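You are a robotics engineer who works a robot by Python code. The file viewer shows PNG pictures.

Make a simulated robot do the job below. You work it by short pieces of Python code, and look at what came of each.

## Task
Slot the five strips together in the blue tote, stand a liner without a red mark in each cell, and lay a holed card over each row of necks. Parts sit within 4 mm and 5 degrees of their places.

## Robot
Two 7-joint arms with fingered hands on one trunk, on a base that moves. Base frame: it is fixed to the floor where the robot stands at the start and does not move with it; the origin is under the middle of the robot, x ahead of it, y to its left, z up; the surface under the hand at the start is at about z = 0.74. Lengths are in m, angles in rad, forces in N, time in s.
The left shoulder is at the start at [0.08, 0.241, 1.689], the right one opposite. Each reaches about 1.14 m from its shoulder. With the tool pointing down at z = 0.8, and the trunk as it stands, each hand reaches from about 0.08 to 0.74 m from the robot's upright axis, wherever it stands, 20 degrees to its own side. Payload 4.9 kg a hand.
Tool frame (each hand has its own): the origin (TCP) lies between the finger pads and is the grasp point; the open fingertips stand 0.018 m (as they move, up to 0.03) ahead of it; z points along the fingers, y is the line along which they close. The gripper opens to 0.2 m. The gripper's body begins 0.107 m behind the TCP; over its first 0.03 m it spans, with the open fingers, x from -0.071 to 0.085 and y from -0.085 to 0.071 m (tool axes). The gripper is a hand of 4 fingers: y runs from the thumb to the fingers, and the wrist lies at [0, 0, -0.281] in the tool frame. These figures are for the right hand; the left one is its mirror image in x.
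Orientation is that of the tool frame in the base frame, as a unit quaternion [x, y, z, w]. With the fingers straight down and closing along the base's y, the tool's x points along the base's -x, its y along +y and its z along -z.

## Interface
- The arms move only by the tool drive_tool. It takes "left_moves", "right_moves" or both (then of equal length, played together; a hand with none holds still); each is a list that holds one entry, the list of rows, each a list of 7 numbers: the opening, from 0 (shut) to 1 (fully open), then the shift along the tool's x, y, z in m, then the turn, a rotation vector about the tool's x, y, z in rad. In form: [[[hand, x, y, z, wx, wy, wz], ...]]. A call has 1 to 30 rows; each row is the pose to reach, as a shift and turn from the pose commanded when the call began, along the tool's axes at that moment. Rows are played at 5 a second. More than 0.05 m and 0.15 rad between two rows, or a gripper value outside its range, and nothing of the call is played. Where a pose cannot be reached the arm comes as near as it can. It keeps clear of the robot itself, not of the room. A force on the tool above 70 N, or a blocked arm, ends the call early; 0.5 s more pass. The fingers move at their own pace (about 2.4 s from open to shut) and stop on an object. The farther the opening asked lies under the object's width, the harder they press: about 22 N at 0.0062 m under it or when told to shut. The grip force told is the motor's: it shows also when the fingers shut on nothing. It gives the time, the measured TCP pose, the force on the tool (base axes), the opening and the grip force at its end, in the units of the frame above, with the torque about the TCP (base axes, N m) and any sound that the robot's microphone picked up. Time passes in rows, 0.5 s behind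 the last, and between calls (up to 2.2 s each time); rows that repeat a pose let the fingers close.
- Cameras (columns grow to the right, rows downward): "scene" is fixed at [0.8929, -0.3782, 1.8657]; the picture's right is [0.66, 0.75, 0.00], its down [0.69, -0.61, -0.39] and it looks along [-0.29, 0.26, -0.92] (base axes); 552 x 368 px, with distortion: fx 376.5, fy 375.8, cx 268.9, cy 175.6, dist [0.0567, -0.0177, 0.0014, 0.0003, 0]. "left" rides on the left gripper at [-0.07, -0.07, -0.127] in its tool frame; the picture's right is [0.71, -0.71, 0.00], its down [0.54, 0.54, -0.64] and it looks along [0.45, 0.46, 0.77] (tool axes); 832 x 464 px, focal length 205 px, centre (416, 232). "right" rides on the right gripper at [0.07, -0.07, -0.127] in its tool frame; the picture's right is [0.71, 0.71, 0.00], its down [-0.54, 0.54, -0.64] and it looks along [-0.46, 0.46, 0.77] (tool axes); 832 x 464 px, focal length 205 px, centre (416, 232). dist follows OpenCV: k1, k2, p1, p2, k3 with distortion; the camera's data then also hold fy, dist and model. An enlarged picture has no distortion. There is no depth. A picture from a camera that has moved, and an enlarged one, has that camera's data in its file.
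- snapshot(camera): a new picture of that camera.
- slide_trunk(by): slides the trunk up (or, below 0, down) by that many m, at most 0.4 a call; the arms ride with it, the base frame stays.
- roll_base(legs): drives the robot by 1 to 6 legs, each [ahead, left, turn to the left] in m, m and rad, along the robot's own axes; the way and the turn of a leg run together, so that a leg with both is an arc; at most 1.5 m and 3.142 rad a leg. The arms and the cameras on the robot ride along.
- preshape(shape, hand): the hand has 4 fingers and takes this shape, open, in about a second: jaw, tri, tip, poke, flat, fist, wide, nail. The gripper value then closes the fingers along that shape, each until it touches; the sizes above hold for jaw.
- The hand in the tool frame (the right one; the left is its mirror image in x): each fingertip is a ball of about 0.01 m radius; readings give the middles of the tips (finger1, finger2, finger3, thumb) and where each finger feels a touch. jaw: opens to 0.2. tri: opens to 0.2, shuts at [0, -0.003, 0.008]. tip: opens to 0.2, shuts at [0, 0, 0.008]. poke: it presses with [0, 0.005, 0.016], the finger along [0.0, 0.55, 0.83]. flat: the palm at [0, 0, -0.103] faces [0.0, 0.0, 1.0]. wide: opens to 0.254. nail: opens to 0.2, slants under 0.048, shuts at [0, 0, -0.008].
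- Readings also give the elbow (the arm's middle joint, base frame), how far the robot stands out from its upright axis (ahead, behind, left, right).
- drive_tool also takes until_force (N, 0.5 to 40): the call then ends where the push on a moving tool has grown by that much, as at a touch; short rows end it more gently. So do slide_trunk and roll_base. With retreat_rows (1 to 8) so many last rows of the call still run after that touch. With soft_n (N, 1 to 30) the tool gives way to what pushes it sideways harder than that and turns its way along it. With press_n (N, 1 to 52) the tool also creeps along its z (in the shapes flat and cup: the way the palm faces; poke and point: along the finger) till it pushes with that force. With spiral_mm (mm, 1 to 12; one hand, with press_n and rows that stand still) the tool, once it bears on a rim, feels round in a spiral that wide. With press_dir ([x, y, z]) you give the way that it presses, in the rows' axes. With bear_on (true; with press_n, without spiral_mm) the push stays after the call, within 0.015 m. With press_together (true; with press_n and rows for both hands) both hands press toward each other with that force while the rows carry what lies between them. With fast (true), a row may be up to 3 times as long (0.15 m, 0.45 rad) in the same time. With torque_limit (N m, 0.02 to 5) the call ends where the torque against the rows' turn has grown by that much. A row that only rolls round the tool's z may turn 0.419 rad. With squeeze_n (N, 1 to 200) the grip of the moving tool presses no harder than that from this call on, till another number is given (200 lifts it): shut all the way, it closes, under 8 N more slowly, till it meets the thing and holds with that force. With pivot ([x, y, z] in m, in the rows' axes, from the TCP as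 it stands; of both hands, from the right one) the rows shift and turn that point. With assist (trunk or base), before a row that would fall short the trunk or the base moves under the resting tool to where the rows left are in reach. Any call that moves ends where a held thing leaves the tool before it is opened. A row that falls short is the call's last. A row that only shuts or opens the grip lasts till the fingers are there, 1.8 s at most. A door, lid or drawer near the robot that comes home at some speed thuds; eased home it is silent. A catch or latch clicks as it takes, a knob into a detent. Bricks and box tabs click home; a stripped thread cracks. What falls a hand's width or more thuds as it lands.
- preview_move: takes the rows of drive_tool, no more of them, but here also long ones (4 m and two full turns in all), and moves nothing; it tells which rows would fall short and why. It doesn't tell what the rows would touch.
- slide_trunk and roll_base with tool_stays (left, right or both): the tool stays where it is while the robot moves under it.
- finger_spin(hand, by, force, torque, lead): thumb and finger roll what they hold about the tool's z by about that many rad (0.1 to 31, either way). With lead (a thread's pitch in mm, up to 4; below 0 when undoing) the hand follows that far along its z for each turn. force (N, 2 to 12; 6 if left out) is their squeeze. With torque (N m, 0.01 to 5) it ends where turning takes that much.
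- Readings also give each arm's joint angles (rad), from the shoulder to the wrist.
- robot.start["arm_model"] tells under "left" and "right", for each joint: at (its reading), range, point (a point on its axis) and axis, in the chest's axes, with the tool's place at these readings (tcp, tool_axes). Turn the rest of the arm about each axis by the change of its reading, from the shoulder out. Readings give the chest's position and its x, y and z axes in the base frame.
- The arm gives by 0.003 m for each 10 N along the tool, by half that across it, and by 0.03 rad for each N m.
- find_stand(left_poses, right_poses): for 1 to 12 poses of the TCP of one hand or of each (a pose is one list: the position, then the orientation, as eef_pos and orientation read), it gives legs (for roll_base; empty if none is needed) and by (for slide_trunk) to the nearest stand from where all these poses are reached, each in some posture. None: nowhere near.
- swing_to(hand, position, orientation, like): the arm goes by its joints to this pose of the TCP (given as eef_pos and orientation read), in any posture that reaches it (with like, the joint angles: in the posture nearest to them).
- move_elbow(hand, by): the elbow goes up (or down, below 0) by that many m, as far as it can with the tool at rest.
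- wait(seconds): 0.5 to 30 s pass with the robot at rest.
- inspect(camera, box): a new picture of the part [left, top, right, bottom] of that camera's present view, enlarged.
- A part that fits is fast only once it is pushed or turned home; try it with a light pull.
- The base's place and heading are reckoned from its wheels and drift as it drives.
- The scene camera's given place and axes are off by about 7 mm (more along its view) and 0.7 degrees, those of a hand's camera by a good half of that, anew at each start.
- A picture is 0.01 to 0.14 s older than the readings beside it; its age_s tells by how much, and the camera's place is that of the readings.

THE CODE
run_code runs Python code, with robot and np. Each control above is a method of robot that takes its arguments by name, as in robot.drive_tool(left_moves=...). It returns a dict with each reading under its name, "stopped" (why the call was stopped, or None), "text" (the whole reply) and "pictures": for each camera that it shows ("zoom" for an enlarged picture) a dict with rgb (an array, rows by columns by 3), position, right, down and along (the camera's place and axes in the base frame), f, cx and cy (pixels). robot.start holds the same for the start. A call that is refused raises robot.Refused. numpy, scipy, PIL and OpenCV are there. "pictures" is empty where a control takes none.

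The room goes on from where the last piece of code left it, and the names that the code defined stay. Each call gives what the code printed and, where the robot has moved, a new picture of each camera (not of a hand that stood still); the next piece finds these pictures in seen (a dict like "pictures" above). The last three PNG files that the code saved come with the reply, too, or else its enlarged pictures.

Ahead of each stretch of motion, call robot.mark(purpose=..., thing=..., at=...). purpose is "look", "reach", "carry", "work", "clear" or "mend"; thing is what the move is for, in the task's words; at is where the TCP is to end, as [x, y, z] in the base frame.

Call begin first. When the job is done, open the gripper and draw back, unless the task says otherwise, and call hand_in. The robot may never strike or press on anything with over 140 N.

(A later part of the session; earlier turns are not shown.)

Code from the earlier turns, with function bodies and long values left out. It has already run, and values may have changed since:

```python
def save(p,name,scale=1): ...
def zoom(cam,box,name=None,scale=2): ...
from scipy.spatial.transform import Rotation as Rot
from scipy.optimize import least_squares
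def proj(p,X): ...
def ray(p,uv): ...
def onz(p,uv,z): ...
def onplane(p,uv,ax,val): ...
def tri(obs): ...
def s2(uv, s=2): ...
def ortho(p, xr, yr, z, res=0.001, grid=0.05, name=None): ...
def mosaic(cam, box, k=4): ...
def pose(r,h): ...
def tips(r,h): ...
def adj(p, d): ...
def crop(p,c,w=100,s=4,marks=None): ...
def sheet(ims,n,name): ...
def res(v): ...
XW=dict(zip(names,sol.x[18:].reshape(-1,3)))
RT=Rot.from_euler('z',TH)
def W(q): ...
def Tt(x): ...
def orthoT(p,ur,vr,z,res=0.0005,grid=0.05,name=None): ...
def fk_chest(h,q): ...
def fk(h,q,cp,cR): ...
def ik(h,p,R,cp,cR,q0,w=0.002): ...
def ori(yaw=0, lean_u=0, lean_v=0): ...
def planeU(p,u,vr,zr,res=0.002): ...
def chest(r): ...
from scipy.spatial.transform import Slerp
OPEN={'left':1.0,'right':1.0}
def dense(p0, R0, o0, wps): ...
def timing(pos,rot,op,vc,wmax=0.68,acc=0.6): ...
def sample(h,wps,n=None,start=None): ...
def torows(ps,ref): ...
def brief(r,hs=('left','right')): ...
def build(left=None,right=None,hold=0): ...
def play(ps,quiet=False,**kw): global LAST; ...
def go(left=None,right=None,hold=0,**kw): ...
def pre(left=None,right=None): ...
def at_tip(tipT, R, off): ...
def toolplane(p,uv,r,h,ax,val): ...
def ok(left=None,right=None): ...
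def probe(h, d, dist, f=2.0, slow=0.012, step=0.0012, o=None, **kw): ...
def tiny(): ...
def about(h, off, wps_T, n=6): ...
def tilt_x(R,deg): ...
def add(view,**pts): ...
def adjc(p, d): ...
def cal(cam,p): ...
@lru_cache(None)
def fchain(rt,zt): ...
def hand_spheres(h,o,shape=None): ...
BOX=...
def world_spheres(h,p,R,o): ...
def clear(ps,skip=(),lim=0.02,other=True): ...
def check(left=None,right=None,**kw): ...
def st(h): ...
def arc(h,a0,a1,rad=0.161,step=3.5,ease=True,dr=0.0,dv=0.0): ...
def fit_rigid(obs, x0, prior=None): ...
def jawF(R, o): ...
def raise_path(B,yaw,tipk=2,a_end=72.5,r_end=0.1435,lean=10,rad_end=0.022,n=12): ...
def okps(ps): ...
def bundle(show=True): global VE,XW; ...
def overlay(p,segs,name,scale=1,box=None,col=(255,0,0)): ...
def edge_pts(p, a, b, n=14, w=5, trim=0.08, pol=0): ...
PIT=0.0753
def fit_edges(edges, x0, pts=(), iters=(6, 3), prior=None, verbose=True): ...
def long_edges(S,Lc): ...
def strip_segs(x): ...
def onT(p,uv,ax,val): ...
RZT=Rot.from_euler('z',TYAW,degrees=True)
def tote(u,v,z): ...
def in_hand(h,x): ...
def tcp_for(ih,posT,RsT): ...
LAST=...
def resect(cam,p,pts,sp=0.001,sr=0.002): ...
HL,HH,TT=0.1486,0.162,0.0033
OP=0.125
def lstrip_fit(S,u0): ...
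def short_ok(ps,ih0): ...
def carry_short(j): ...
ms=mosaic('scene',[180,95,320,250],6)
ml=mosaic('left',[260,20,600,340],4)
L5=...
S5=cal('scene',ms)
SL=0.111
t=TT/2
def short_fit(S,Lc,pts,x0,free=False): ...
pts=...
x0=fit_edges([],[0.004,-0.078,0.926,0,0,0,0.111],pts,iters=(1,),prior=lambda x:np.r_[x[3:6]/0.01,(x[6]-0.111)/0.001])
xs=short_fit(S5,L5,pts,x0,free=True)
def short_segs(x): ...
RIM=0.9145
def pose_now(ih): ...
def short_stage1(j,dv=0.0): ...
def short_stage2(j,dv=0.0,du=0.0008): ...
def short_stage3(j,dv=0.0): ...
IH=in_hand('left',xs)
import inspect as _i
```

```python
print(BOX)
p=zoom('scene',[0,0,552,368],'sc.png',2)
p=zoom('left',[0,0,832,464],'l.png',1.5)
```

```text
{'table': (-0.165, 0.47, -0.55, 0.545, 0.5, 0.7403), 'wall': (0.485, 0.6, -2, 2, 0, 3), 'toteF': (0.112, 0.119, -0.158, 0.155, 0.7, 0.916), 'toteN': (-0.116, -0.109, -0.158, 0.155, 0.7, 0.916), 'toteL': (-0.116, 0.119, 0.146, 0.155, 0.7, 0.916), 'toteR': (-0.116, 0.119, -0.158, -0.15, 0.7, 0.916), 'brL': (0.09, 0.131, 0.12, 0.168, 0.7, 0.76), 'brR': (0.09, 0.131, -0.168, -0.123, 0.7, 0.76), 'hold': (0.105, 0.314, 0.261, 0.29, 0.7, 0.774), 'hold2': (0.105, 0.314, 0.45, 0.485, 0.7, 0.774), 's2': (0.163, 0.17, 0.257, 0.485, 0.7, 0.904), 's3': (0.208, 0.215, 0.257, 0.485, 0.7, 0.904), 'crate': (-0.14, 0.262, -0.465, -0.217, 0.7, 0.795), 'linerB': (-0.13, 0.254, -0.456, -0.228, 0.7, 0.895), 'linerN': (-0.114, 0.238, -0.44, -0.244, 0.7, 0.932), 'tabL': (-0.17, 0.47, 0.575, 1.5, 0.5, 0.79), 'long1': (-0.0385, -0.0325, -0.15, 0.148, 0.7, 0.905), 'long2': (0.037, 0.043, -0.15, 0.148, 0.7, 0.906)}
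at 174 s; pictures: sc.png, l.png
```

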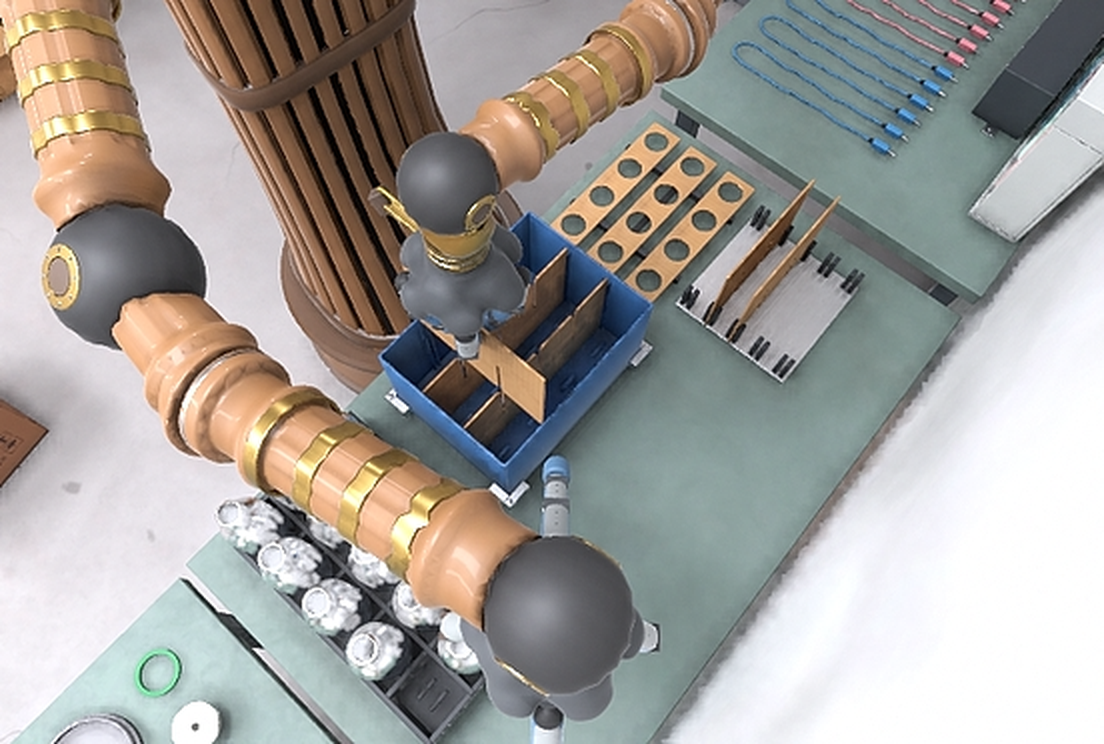

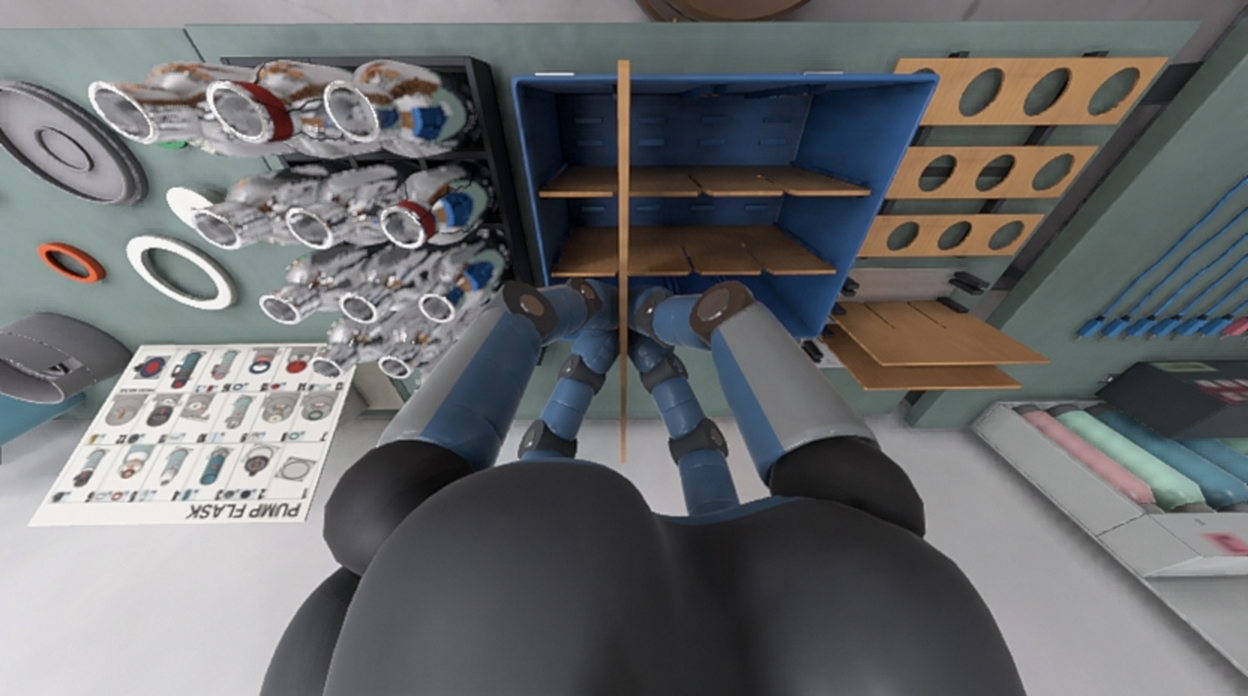

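```python
robot.mark(purpose='carry',thing='first short strip',at=W(tote(0,-PIT,0.895)).tolist())
r=short_stage2(-1,-0.0003)
if not r['stopped']:
    r=short_stage3(-1,-0.0003)
S=mosaic('scene',[180,90,340,260],6); save(S,'s.png')
```

```text
> left joints allow a turn about the tool's z of: [3.84, -2.793]
L t=180.9 T=[-0.0018 -0.0767  0.9468] yaw=-134.89 lean(u,v)=(0.47,-0.32) F=[ 0.2 -0.3 -0.6] w=0.0081 g=17.8 elb=[-0.04  0.34  1.25] q6=-1.57 q7=0.79
[ 0.0012 -0.0758  0.7948] [-0.01, 0.08, 0.0]
STOPPED: stopped in row 15 (left hand): the force on the tool changed by as much as was asked; the commanded pose now lies on the row's line, as far along as the tool got
  > left joints allow a turn about the tool's z of: [3.84, -2.618]
  > stopped in row 15 (left hand): the force on the tool changed by as much as was asked; the commanded pose now lies on the row's line, as far along as the tool got
L t=184.3 T=[-0.     -0.0791  0.896 ] yaw=-134.89 lean(u,v)=(0.47,-0.32) F=[-2.1  1.6  0.6] w=0.0089 g=17.8 elb=[-0.05  0.33  1.24] q6=-1.50 q7=0.75
[ 0.003  -0.0783  0.744 ] [0.03, 0.07, 0.01]
at 184 s; pictures: scene, left, s.png
```

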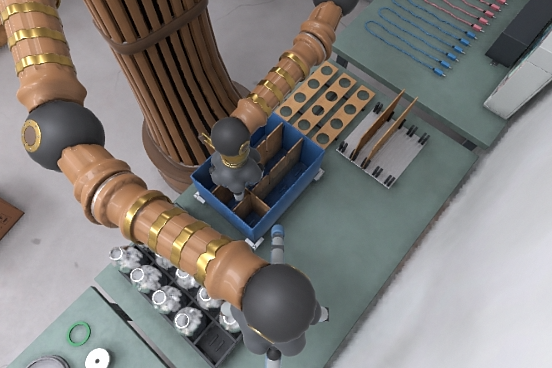

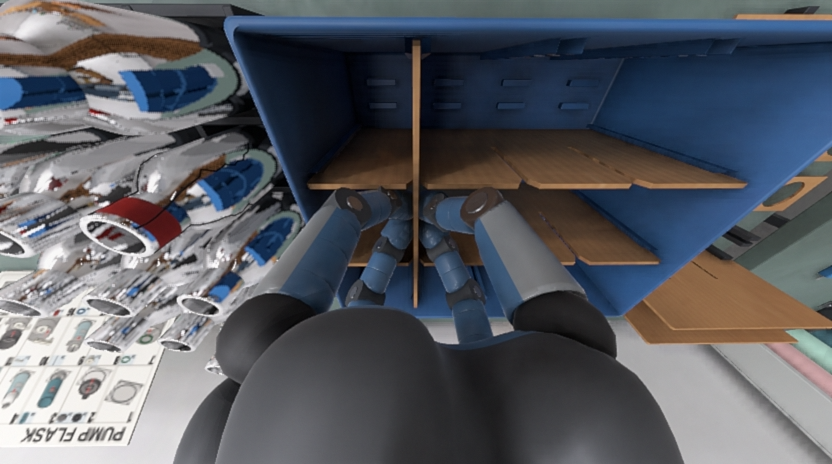

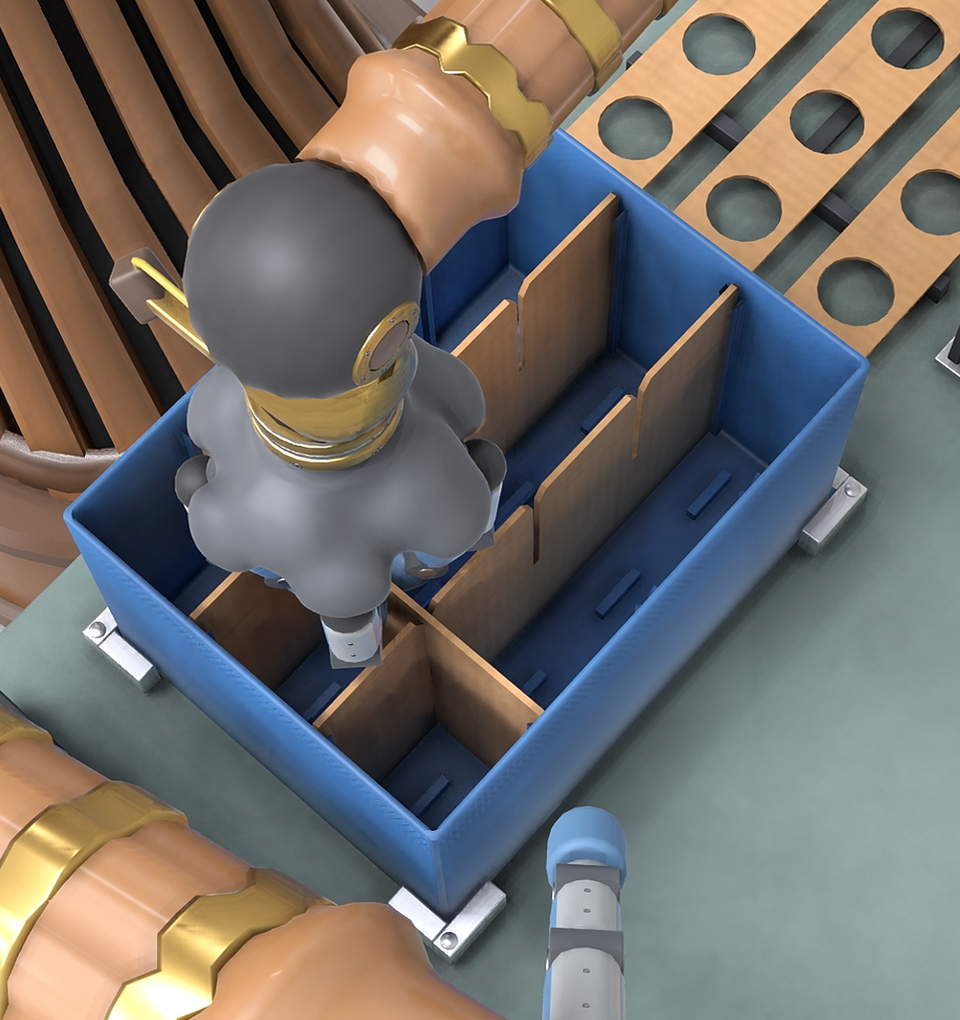

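```python
S=cal('scene',mosaic('scene',[330,80,440,200],6))
segs=[]
for u in (0.1695,0.2152):
    a=np.array([u,0.368-SL,0.906]); b=np.array([u,0.368+SL,0.906]); segs+=[(a,b),(a,a-[0,0,HH])]
overlay(S,segs,'s.png',scale=1.5)
BOX['sh-1']=(-0.11,0.114,-0.0788,-0.0754,0.7,0.905)
def short_pick(u):
    p,R=pose(LAST,'left'); g=W([u,0.369,0.897]); Rg=ori(-225,0)
    return [dict(p=p+[0,0,0.002],o=OP,v=0.02),dict(p=p+[0,0,0.05],v=0.1,b=0.02),dict(p=g+[0,0,0.062],R=Rg,b=0.02),dict(p=g+[0,0,0.03],v=0.1),dict(p=g,v=0.06)]
wp=short_pick(0.1695); check(wp)
for x in build(wp)['left']: print(np.round(Tt(x[0]),4),round(x[2],3))
```

```text
22 rows; near: {('left', 'long1'): (-0.0049, 'f3', 1), ('left', 'long2'): (-0.0005, 'f1', 1), ('left', 'sh-1'): (-0.0048, 'tip3', 0), ('left', 'toteF'): (0.0194, 'tip0', 10), ('left', 'toteL'): (0.018, 'tip3', 10), ('left', 's2'): (-0.0012, 'tip2', 21), ('left', 's3'): (-0.0004, 'f0', 21)}
reach True
[-0.     -0.0791  0.8965] 0.031
[-0.     -0.0791  0.8975] 0.095
[-0.     -0.0791  0.9052] 0.125
[-0.     -0.0791  0.9243] 0.125
[ 0.002  -0.0738  0.9416] 0.125
[ 0.0104 -0.0516  0.9468] 0.125
[ 0.0244 -0.0147  0.9479] 0.125
[0.0384 0.0224 0.9489] 0.125
[0.0524 0.0595 0.95  ] 0.125
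[0.0664 0.0966 0.9511] 0.125
[0.0805 0.1336 0.9522] 0.125
[0.0945 0.1707 0.9532] 0.125
[0.1085 0.2078 0.9543] 0.125
[0.1226 0.2449 0.9554] 0.125
[0.1366 0.282  0.9565] 0.125
[0.1506 0.3191 0.9576] 0.125
[0.1638 0.3539 0.9584] 0.125
[0.1691 0.3679 0.9498] 0.125
[0.1695 0.369  0.9309] 0.125
[0.1695 0.369  0.9186] 0.125
[0.1695 0.369  0.9071] 0.125
[0.1695 0.369  0.897 ] 0.125
at 184 s; pictures: scene, s.png
```

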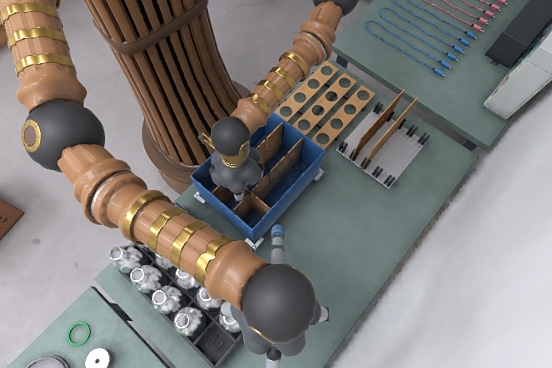

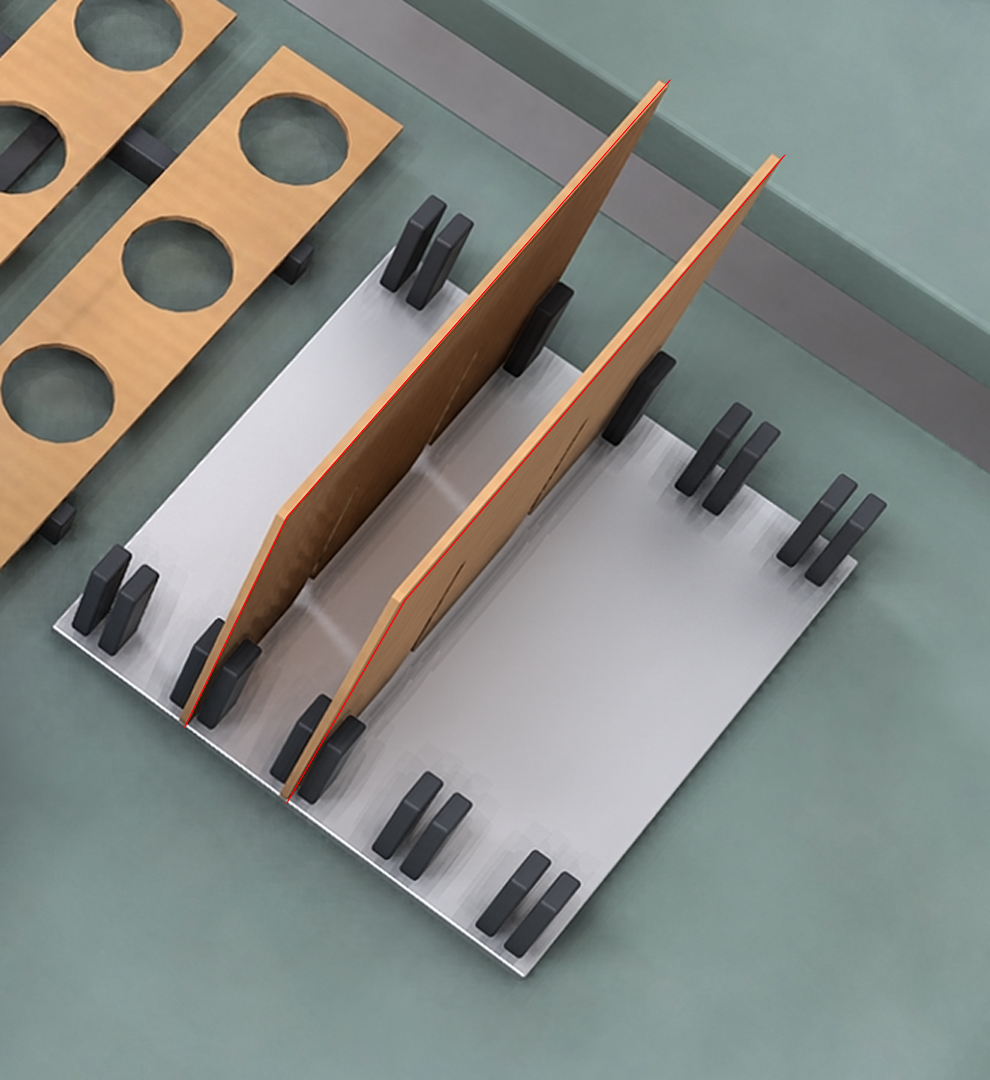

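```python
def short_pick(u):
    p,R=pose(LAST,'left'); g=W([u,0.369,0.897]); Rg=ori(-225,0)
    return [dict(p=p+[0,0,0.001],o=0.07,v=0.004),dict(p=p+[0,0,0.02],o=0.08,v=0.1),dict(p=p+[0,0,0.056],o=0.11,b=0.02),dict(p=g+[0,0,0.062],R=Rg,o=OP,b=0.02),dict(p=g+[0,0,0.03],v=0.1),dict(p=g,v=0.06)]
wp=short_pick(0.1695); check(wp)
for x in build(wp)['left'][:6]: print(np.round(Tt(x[0]),4),round(x[2],3))
robot.mark(purpose='reach',thing='second short strip',at=wp[-1]['p'].tolist())
r=go(wp)
L=zoom('left',[208,0,624,232],'l.png',1)
```

```text
20 rows; near: {('left', 'long1'): (-0.0015, 'f2', 1), ('left', 'long2'): (0.0021, 'f1', 1), ('left', 'sh-1'): (-0.0048, 'tip3', 0), ('left', 's2'): (-0.0012, 'tip2', 19), ('left', 's3'): (-0.0004, 'f0', 19)}
reach True
[-0.     -0.0791  0.8965] 0.032
[-0.     -0.0791  0.9017] 0.072
[-0.     -0.0791  0.9223] 0.085
[ 0.0039 -0.0687  0.9508] 0.11
[ 0.0179 -0.0319  0.9527] 0.112
[0.0323 0.0064 0.9533] 0.113
STOPPED: stopped in row 9 (left hand): the force on the tool passed its limit at 75 N (the readings are from after the stop); the commanded pose is now the measured one
  > left joints allow a turn about the tool's z of: [3.316, -3.142]
  > stops so far: 1, the hardest at 75 N
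  > stopped in row 9 (left hand): the force on the tool passed its limit at 75 N (the readings are from after the stop); the commanded pose is now the measured one
L t=187.4 T=[0.0294 0.0065 0.9895] yaw=-159.94 lean(u,v)=(1.27,6.25) F=[-10.  -16.6  14.1] w=0.0285 g=0.1 elb=[-0.03  0.45  1.27] q6=-1.51 q7=0.28
at 188 s; hardest force stop 75 N; pictures: scene, right, left, l.png
```

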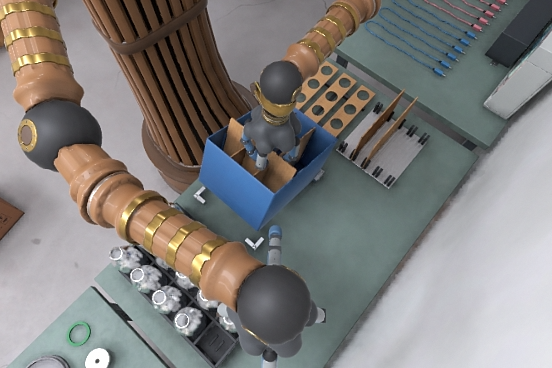

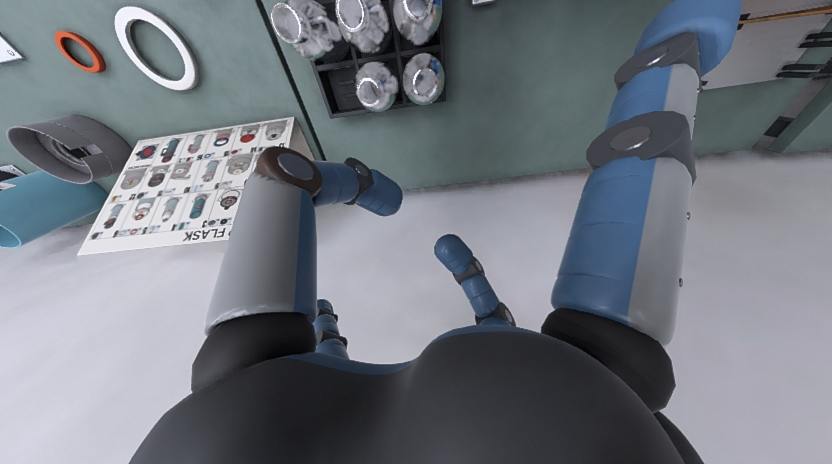

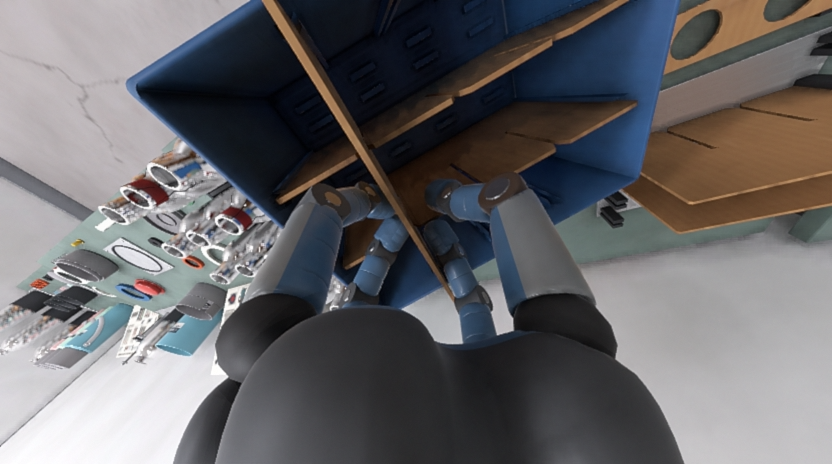

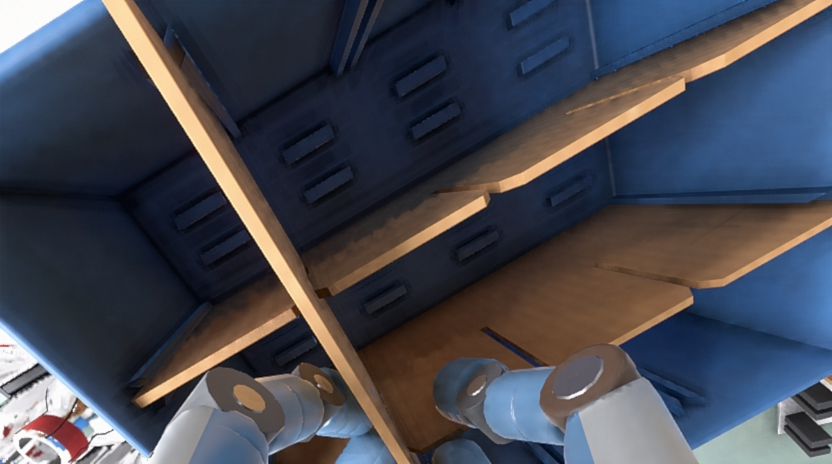

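```python
print(r['text'])
st('left')
S=mosaic('scene',[180,50,360,270],6); save(S,'s.png')
Lm=mosaic('left',[120,0,720,340],3); save(Lm,'l.png')
Rm=mosaic('right',[400,0,832,200],3); save(Rm,'r.png')
```

```text
time: 187.4
left_eef_pos: [0.5788, -0.0992, 0.9895]
left_orientation: [0.971, 0.234, -0.017, 0.053]
left_ft_force: [-7.8, -17.7, 14.1]
left_moment: [-0.73, -0.09, 0.15]
left_width: 0.0285
left_grip_force: 0.1
left_shape: jaw
left_fingertips: [[-0.0247, 0.0118, 0.0078], [-0.0047, 0.0181, 0.006], [0.0245, 0.0002, 0.0076], [0.0004, -0.0235, 0.0079]]
left_touch: [[-0.023, 0.0066, 0.0174], [0.0006, 0.0244, 0.0069], -, -]
left_joint angles: [0.353, 1.082, -1.599, 1.742, 1.112, -1.515, 0.284]
left_elbow: [0.4666, 0.3352, 1.2681]
right_eef_pos: [0.8741, -0.3554, 1.1478]
right_orientation: [0.381, 0.924, -0.001, -0.003]
right_ft_force: [-0.2, 0.3, 0.3]
right_moment: [0.02, -0.01, -0.01]
right_width: 0.0451
right_grip_force: 0.0
right_shape: nail
right_fingertips: [[0.1439, 0.0002, -0.0115], [0.0, 0.0308, -0.0069], [-0.1464, 0.0002, -0.0132], [0.0001, -0.0319, -0.0083]]
right_joint angles: [0.513, 1.239, -0.981, 0.967, 0.942, -1.826, -0.52]
right_elbow: [0.472, -0.4227, 1.3541]
left joints allow a turn about the tool's z of: [3.316, -3.142]
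trunk travel left (down, up): [-0.497, 0.343]
robot x, y, heading: [-0.0009, 0.0003, -0.007]
stands out: [0.996, 0.3, 0.403, 0.513]
chest position: [0.0056, -0.0057, 1.4771]
chest axes: [[1.0, -0.0038, -0.0037], [0.0038, 1.0, 0.0031], [0.0036, -0.0031, 1.0]]
stops so far: 1, the hardest at 75 N
stopped in row 9 (left hand): the force on the tool passed its limit at 75 N (the readings are from after the stop); the commanded pose is now the measured one
mean None touch [[-0.023, 0.0066, 0.0174], [0.0006, 0.0244, 0.0069], None, None] 
tips [[-0.0247, 0.0118, 0.0078], [-0.0047, 0.0181, 0.006], [0.0245, 0.0002, 0.0076], [0.0004, -0.0235, 0.0079]] 
 [[0.0101, -0.0138, 0.9843], [0.0311, -0.0127, 0.9855], [0.0524, 0.0137, 0.9806], [0.0216, 0.0277, 0.9794]]
at 188 s; pictures: s.png, l.png, r.png
```

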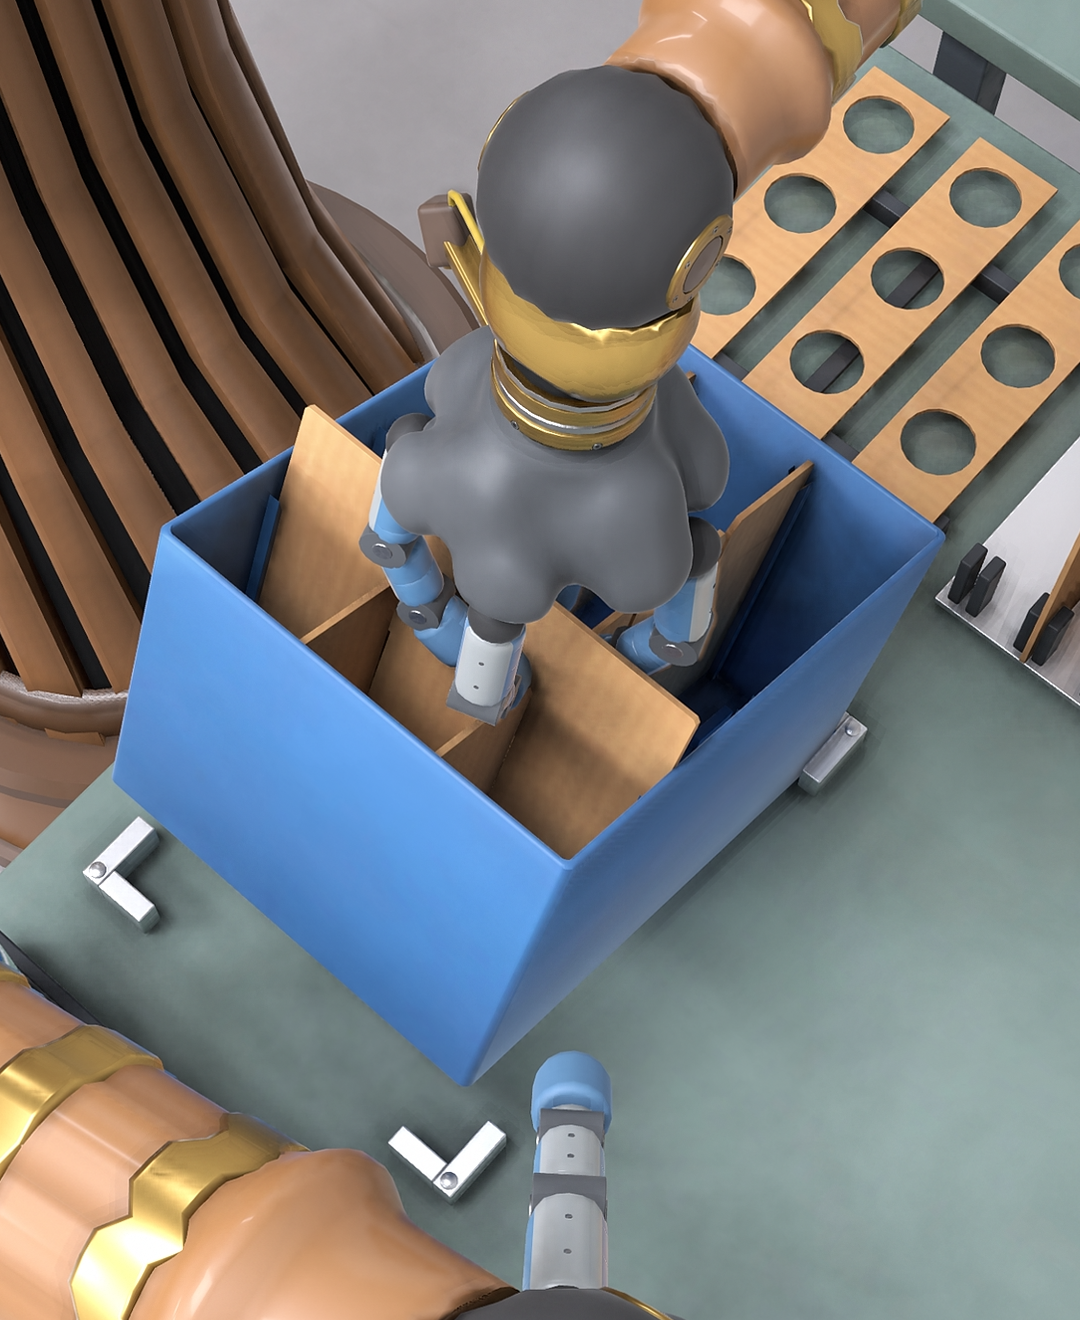

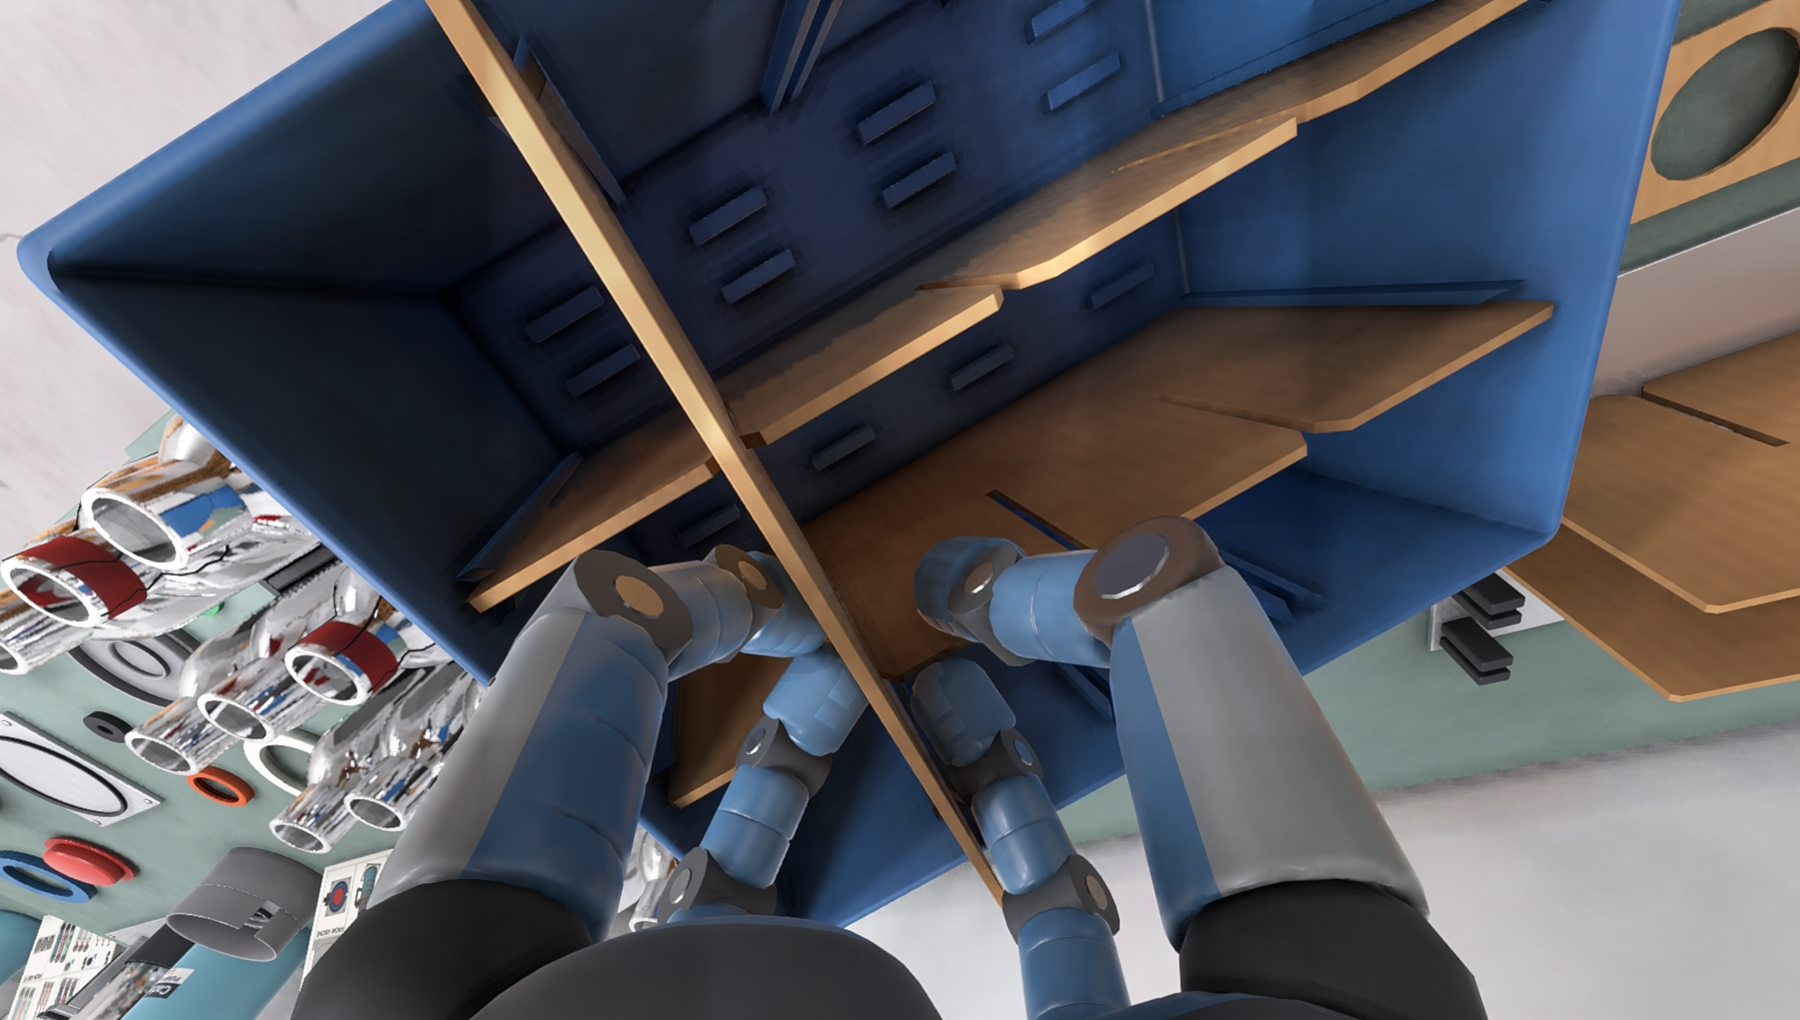

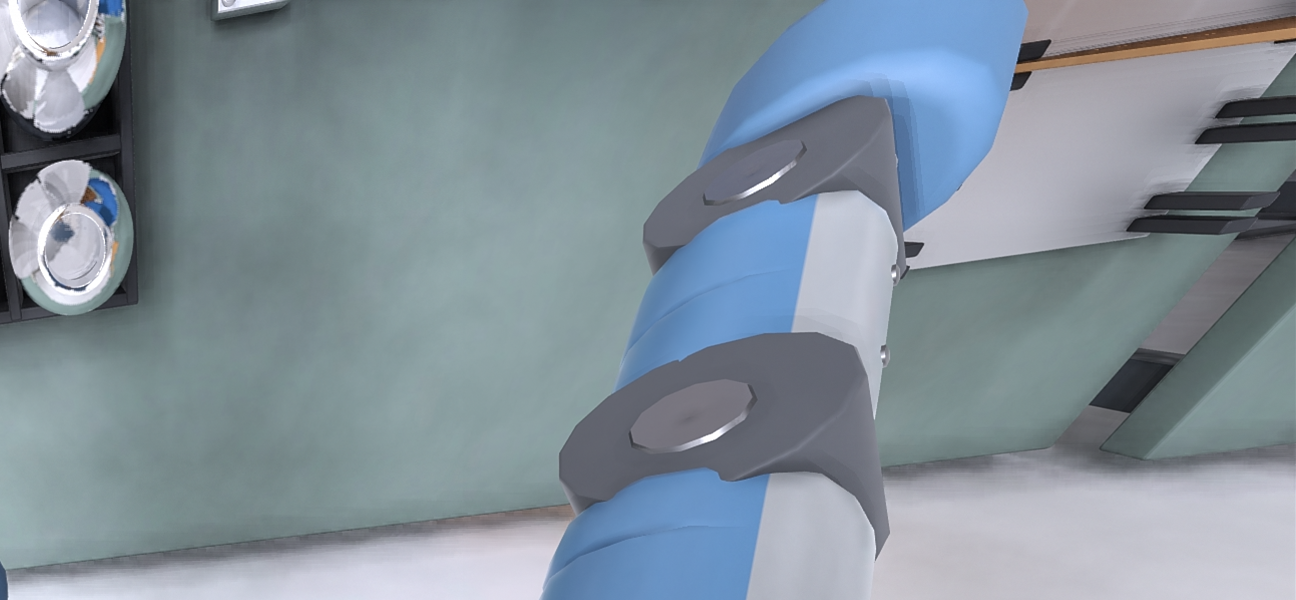

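```python
print({k:np.round(Tt(v),4).tolist() for k,v in XW.items() if k.startswith(('rim','br'))})
Sc=cal('scene',S); Lc=cal('left',Lm)
a,b=0.1116+0.0035,0.1496+0.0035; Ht=RIM-0.7403
print(RIM)
# local: origin at bottom centre
def ft(x):
    R=Rot.from_rotvec(x[3:6]); P=lambda l: W(x[:3]+R.apply(l)); ai,bi=a-0.002,b-0.002
    obs=[(Sc,(166,528),(-ai,-bi,Ht)),(Sc,(567,863),(ai,-bi,Ht)),(Sc,(940,535),(ai,bi,Ht)),(Sc,(114,778),(-a,-b,0.001)),(Sc,(468,1085),(a,-b,0.001)),
         (Lc,(32,255),(-ai,-bi,Ht)),(Lc,(1555,537),(ai,bi,Ht)),(Lc,(445,292),(-0.1116,-0.1496,0.003))]
    return np.concatenate([proj(p,P(l))[0]-uv for p,uv,l in obs])
s=least_squares(ft,[0,0,0.79,-0.35,0,0],x_scale='jac'); xt=s.x; print(xt[:3],np.degrees(xt[3:]),s.fun.round(1))
Rt=Rot.from_rotvec(xt[3:])
for l in [(-a,b,0),(a,b,0),(-a,-b,0),(a,-b,0)]: print(l,np.round(xt[:3]+Rt.apply(l),4), np.round(tote(*l),4))
tp=Tt(tips(LAST,'left')); print('tips in tote',np.round(Rt.inv().apply(tp-xt[:3]),4))
p,R=pose(LAST,'left'); print('tcp in tote',Rt.inv().apply(Tt(p)-xt[:3]))
for tch in LAST['left_touch']:
    if tch: print('touch',Rt.inv().apply(Tt(p+R.apply(tch))-xt[:3]))
# strip corners
for uv in [(308,407),(698,720)]:
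    o,d=ray(Sc,uv); o=Rt.inv().apply(Tt(o)-xt[:3]); d=Rt.inv().apply(RT.inv().apply(d))
    for uu in (-0.111,0.111): print(uv,o+d*(uu-o[0])/d[0])
    print(' onv',o+d*(-PIT-o[1])/d[1])
```

```text
{'brFL': [0.1253, 0.158, 0.7616], 'brNL': [-0.12, 0.1587, 0.7615], 'brNR': [-0.1206, -0.1622, 0.7614], 'brFR': [0.1245, -0.162, 0.7613], 'rimFL': [0.1153, 0.1475, 0.915], 'rimNR': [-0.1094, -0.1527, 0.9144], 'rimFR': [0.1147, -0.1523, 0.9148]}
0.9145
[0.0049 0.003  0.8002] [-22.4282   0.0831  -0.3612] [-0.6  2.   1.2  0.8  5.6 -1.7 -2.6 -0.1 -0.5  4.3  0.7 -1.3  1.  -0.9 -3.1 -0. ]
(-0.11510000000000001, 0.1531, 0) [-0.1093  0.1453  0.7418] [-0.1122  0.1518  0.    ]
(0.11510000000000001, 0.1531, 0) [0.1209 0.1438 0.7417] [0.118  0.1508 0.    ]
(-0.11510000000000001, -0.1531, 0) [-0.1111 -0.1378  0.8586] [-0.1136 -0.1544  0.    ]
(0.11510000000000001, -0.1531, 0) [ 0.1191 -0.1392  0.8586] [ 0.1166 -0.1554  0.    ]
tips in tote [[ 0.0052 -0.0857  0.1638]
 [ 0.0262 -0.0851  0.1654]
 [ 0.0473 -0.0587  0.1709]
 [ 0.0165 -0.0454  0.1751]]
tcp in tote [ 0.0245 -0.0689  0.1764]
touch [ 0.0048 -0.0778  0.1561]
touch [ 0.0334 -0.0887  0.1633]
(308, 407) [-0.111  -0.0713  0.2034]
(308, 407) [ 0.111  -0.4074  0.5628]
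 onv [-0.1084 -0.0753  0.2077]
(698, 720) [-0.111   0.6578 -0.5806]
(698, 720) [ 0.111  -0.0719  0.2021]
 onv [ 0.112  -0.0753  0.2057]
at 188 s; pictures: none, as the robot has not moved
```

```python
OPEN['left']=0.135
p0,R0=pose(LAST,'left')
off1=np.array(LAST['left_fingertips'][0])
c_loc=Rt.inv().apply(Tt(p0+R0.apply(off1))-xt[:3])
e0=xt[:3]+Rt.apply([0,b,0]); th0=-xt[3]
e1=np.array([e0[0]-0.0015,0.1520,e0[2]])
def tote_at(th):
    s=1-th/th0; Rk=Rot.from_euler('x',th0-th)*Rt
    e=e0+(e1-e0)*s; return e-Rk.apply([0,b,0]),Rk,s
def hand_at(th):
    o_,Rk,s=tote_at(th)
    c=o_+Rk.apply(c_loc+np.array([-0.004,0,0])*min(1,s*3))
    Rh=RT*Rot.from_euler('x',np.radians(9.0)*s)*RT.inv()*R0
    return W(c)-Rh.apply(off1),Rh
ths=np.linspace(th0,np.radians(6),21)[1:]
ps=[(*hand_at(t_),OPEN['left']) for t_ in ths]
for x in ps[::3]+[ps[-1]]: 
    z=RT.inv().apply(x[1].apply([0,0,-1])); print(np.round(Tt(x[0]),4),np.degrees(np.arctan2(z[1],z[2])).round(1))
if okps({'left':ps}):
    robot.mark(purpose='mend',thing='blue tote',at=ps[-1][0].tolist())
    r=play({'left':ps},until_force=15); st('left')
S=mosaic('scene',[180,50,360,270],6); save(S,'s.png')
```

```text
[0.0289 0.0032 0.9873] 5.9
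[ 0.0275 -0.0062  0.9805] 4.9
[ 0.026  -0.0153  0.9732] 3.9
[ 0.0249 -0.0241  0.9656] 3.0
[ 0.0247 -0.0326  0.9575] 2.0
[ 0.0246 -0.0407  0.949 ] 1.0
[ 0.0244 -0.0484  0.9402] -0.0
[ 0.0243 -0.0509  0.9371] -0.3
every row is in reach
  > left joints allow a turn about the tool's z of: [3.316, -3.142]
  > stops so far: 1, the hardest at 75 N
L t=192.2 T=[ 0.0268 -0.0538  0.937 ] yaw=-160.71 lean(u,v)=(0.37,-1.34) F=[ -7.5 -20.5  11.3] w=0.0276 g=0.0 elb=[-0.03  0.36  1.27] q6=-1.52 q7=0.30
mean None touch [[-0.0221, 0.0057, 0.0075], [0.0061, 0.0288, 0.0099], [0.02, 0.0, 0.0128], None] 
tips [[-0.0239, 0.0129, 0.0082], [-0.0024, 0.0251, 0.0082], [0.0231, 0.0017, 0.008], [-0.0001, -0.0223, 0.0082]] 
 [[0.0084, -0.0737, 0.9285], [0.0327, -0.0781, 0.9282], [0.0491, -0.0476, 0.929], [0.0193, -0.0326, 0.9293]]
at 192 s; pictures: scene, left, s.png
```

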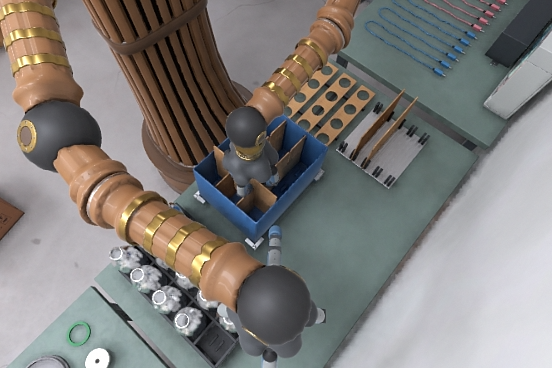

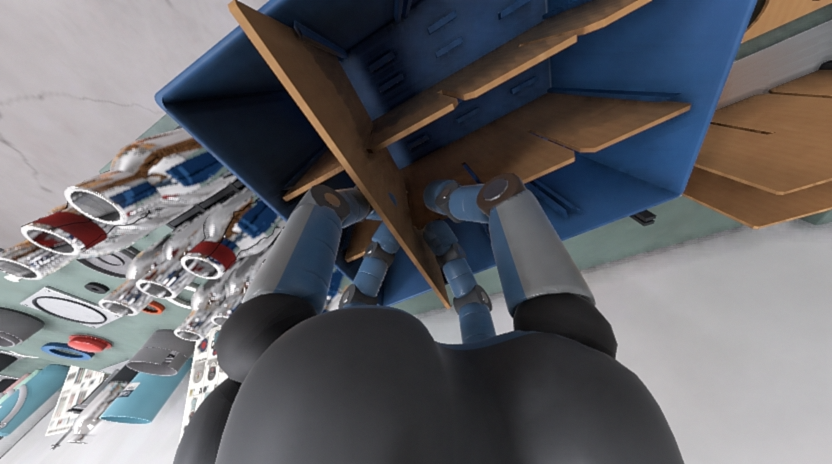

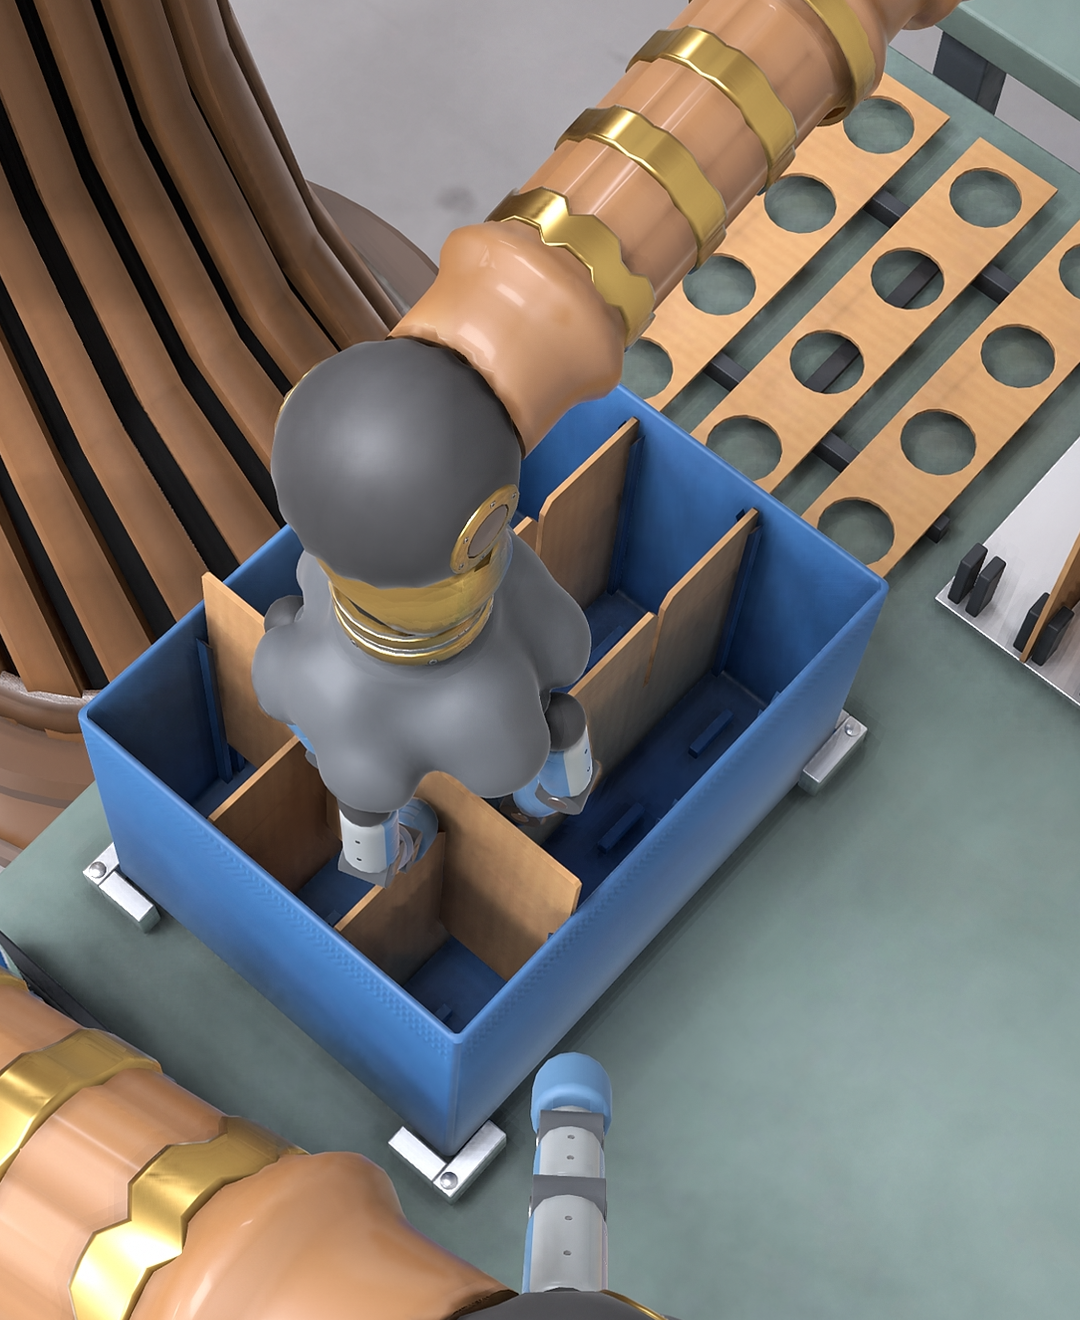

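```python
Sc=cal('scene',S); Lm=mosaic('left',[120,0,790,340],3); save(Lm,'l.png'); Lc=cal('left',Lm)
S2=mosaic('scene',[185,165,285,260],6); save(S2,'s2.png',2)
def fit_tote(obs,x0):
    def ft(x):
        R=Rot.from_rotvec(x[3:6]); return np.concatenate([proj(p,W(x[:3]+R.apply(l)))[0]-uv for p,uv,l in obs])
    s=least_squares(ft,x0,x_scale='jac'); x=s.x; print(x[:3],np.degrees(x[3:]),s.fun.round(1)); R=Rot.from_rotvec(x[3:])
    for l in [(-a,b,0),(a,b,0),(-a,-b,0),(a,-b,0)]: print(np.round(x[:3]+R.apply(l),4), np.round(tote(*l),4))
    return x
ai,bi=a-0.002,b-0.002
x2=fit_tote([(Sc,(85,714),(-ai,-bi,Ht)),(Sc,(457,1039),(ai,-bi,Ht)),(Sc,(882,585),(ai,bi,Ht)),(Sc,(455,1155),(a,-b,0.001))],[0,0,0.75,-0.08,0,0])
# same corners in the picture from before the mishap
x3=fit_tote([(Sc,(68,514+240),(-ai,-bi,Ht)),(Sc,(436,835+240),(ai,-bi,Ht)),(Sc,(865,362+240),(ai,bi,Ht))],[0,0,0.74,0,0,0])
R2=Rot.from_rotvec(x2[3:]); p,R=pose(LAST,'left')
print('tips in tote',np.round(R2.inv().apply(Tt(tips(LAST,'left'))-x2[:3]),4))
for tch in LAST['left_touch']:
    if tch: print('touch',R2.inv().apply(Tt(p+R.apply(tch))-x2[:3]))
```

```text
[0.0025 0.0019 0.7448] [-4.0905 -0.4785 -0.2495] [ 0.3  3.1 -0.2 -2.   2.2 -0.6 -2.4 -0.4]
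[-0.1119  0.1551  0.7329] [-0.1122  0.1518  0.    ]
[0.1183 0.1542 0.7349] [0.118  0.1508 0.    ]
[-0.1133 -0.1503  0.7548] [-0.1136 -0.1544  0.    ]
[ 0.1169 -0.1512  0.7567] [ 0.1166 -0.1554  0.    ]
[-0.0024  0.0006  0.737 ] [ 0.2375  1.0206 -0.0645] [-0. -0.  0. -0. -0.  0.]
[-0.1173  0.1538  0.7397] [-0.1122  0.1518  0.    ]
[0.1128 0.1536 0.7356] [0.118  0.1508 0.    ]
[-0.1177 -0.1524  0.7384] [-0.1136 -0.1544  0.    ]
[ 0.1125 -0.1526  0.7343] [ 0.1166 -0.1554  0.    ]
tips in tote [[ 0.0078 -0.0885  0.1777]
 [ 0.0321 -0.0927  0.1769]
 [ 0.0483 -0.0623  0.1798]
 [ 0.0184 -0.0475  0.1814]]
touch [ 0.0071 -0.0812  0.1791]
touch [ 0.0413 -0.0932  0.175 ]
touch [ 0.0448 -0.0613  0.1751]
at 192 s; pictures: s2.png
```

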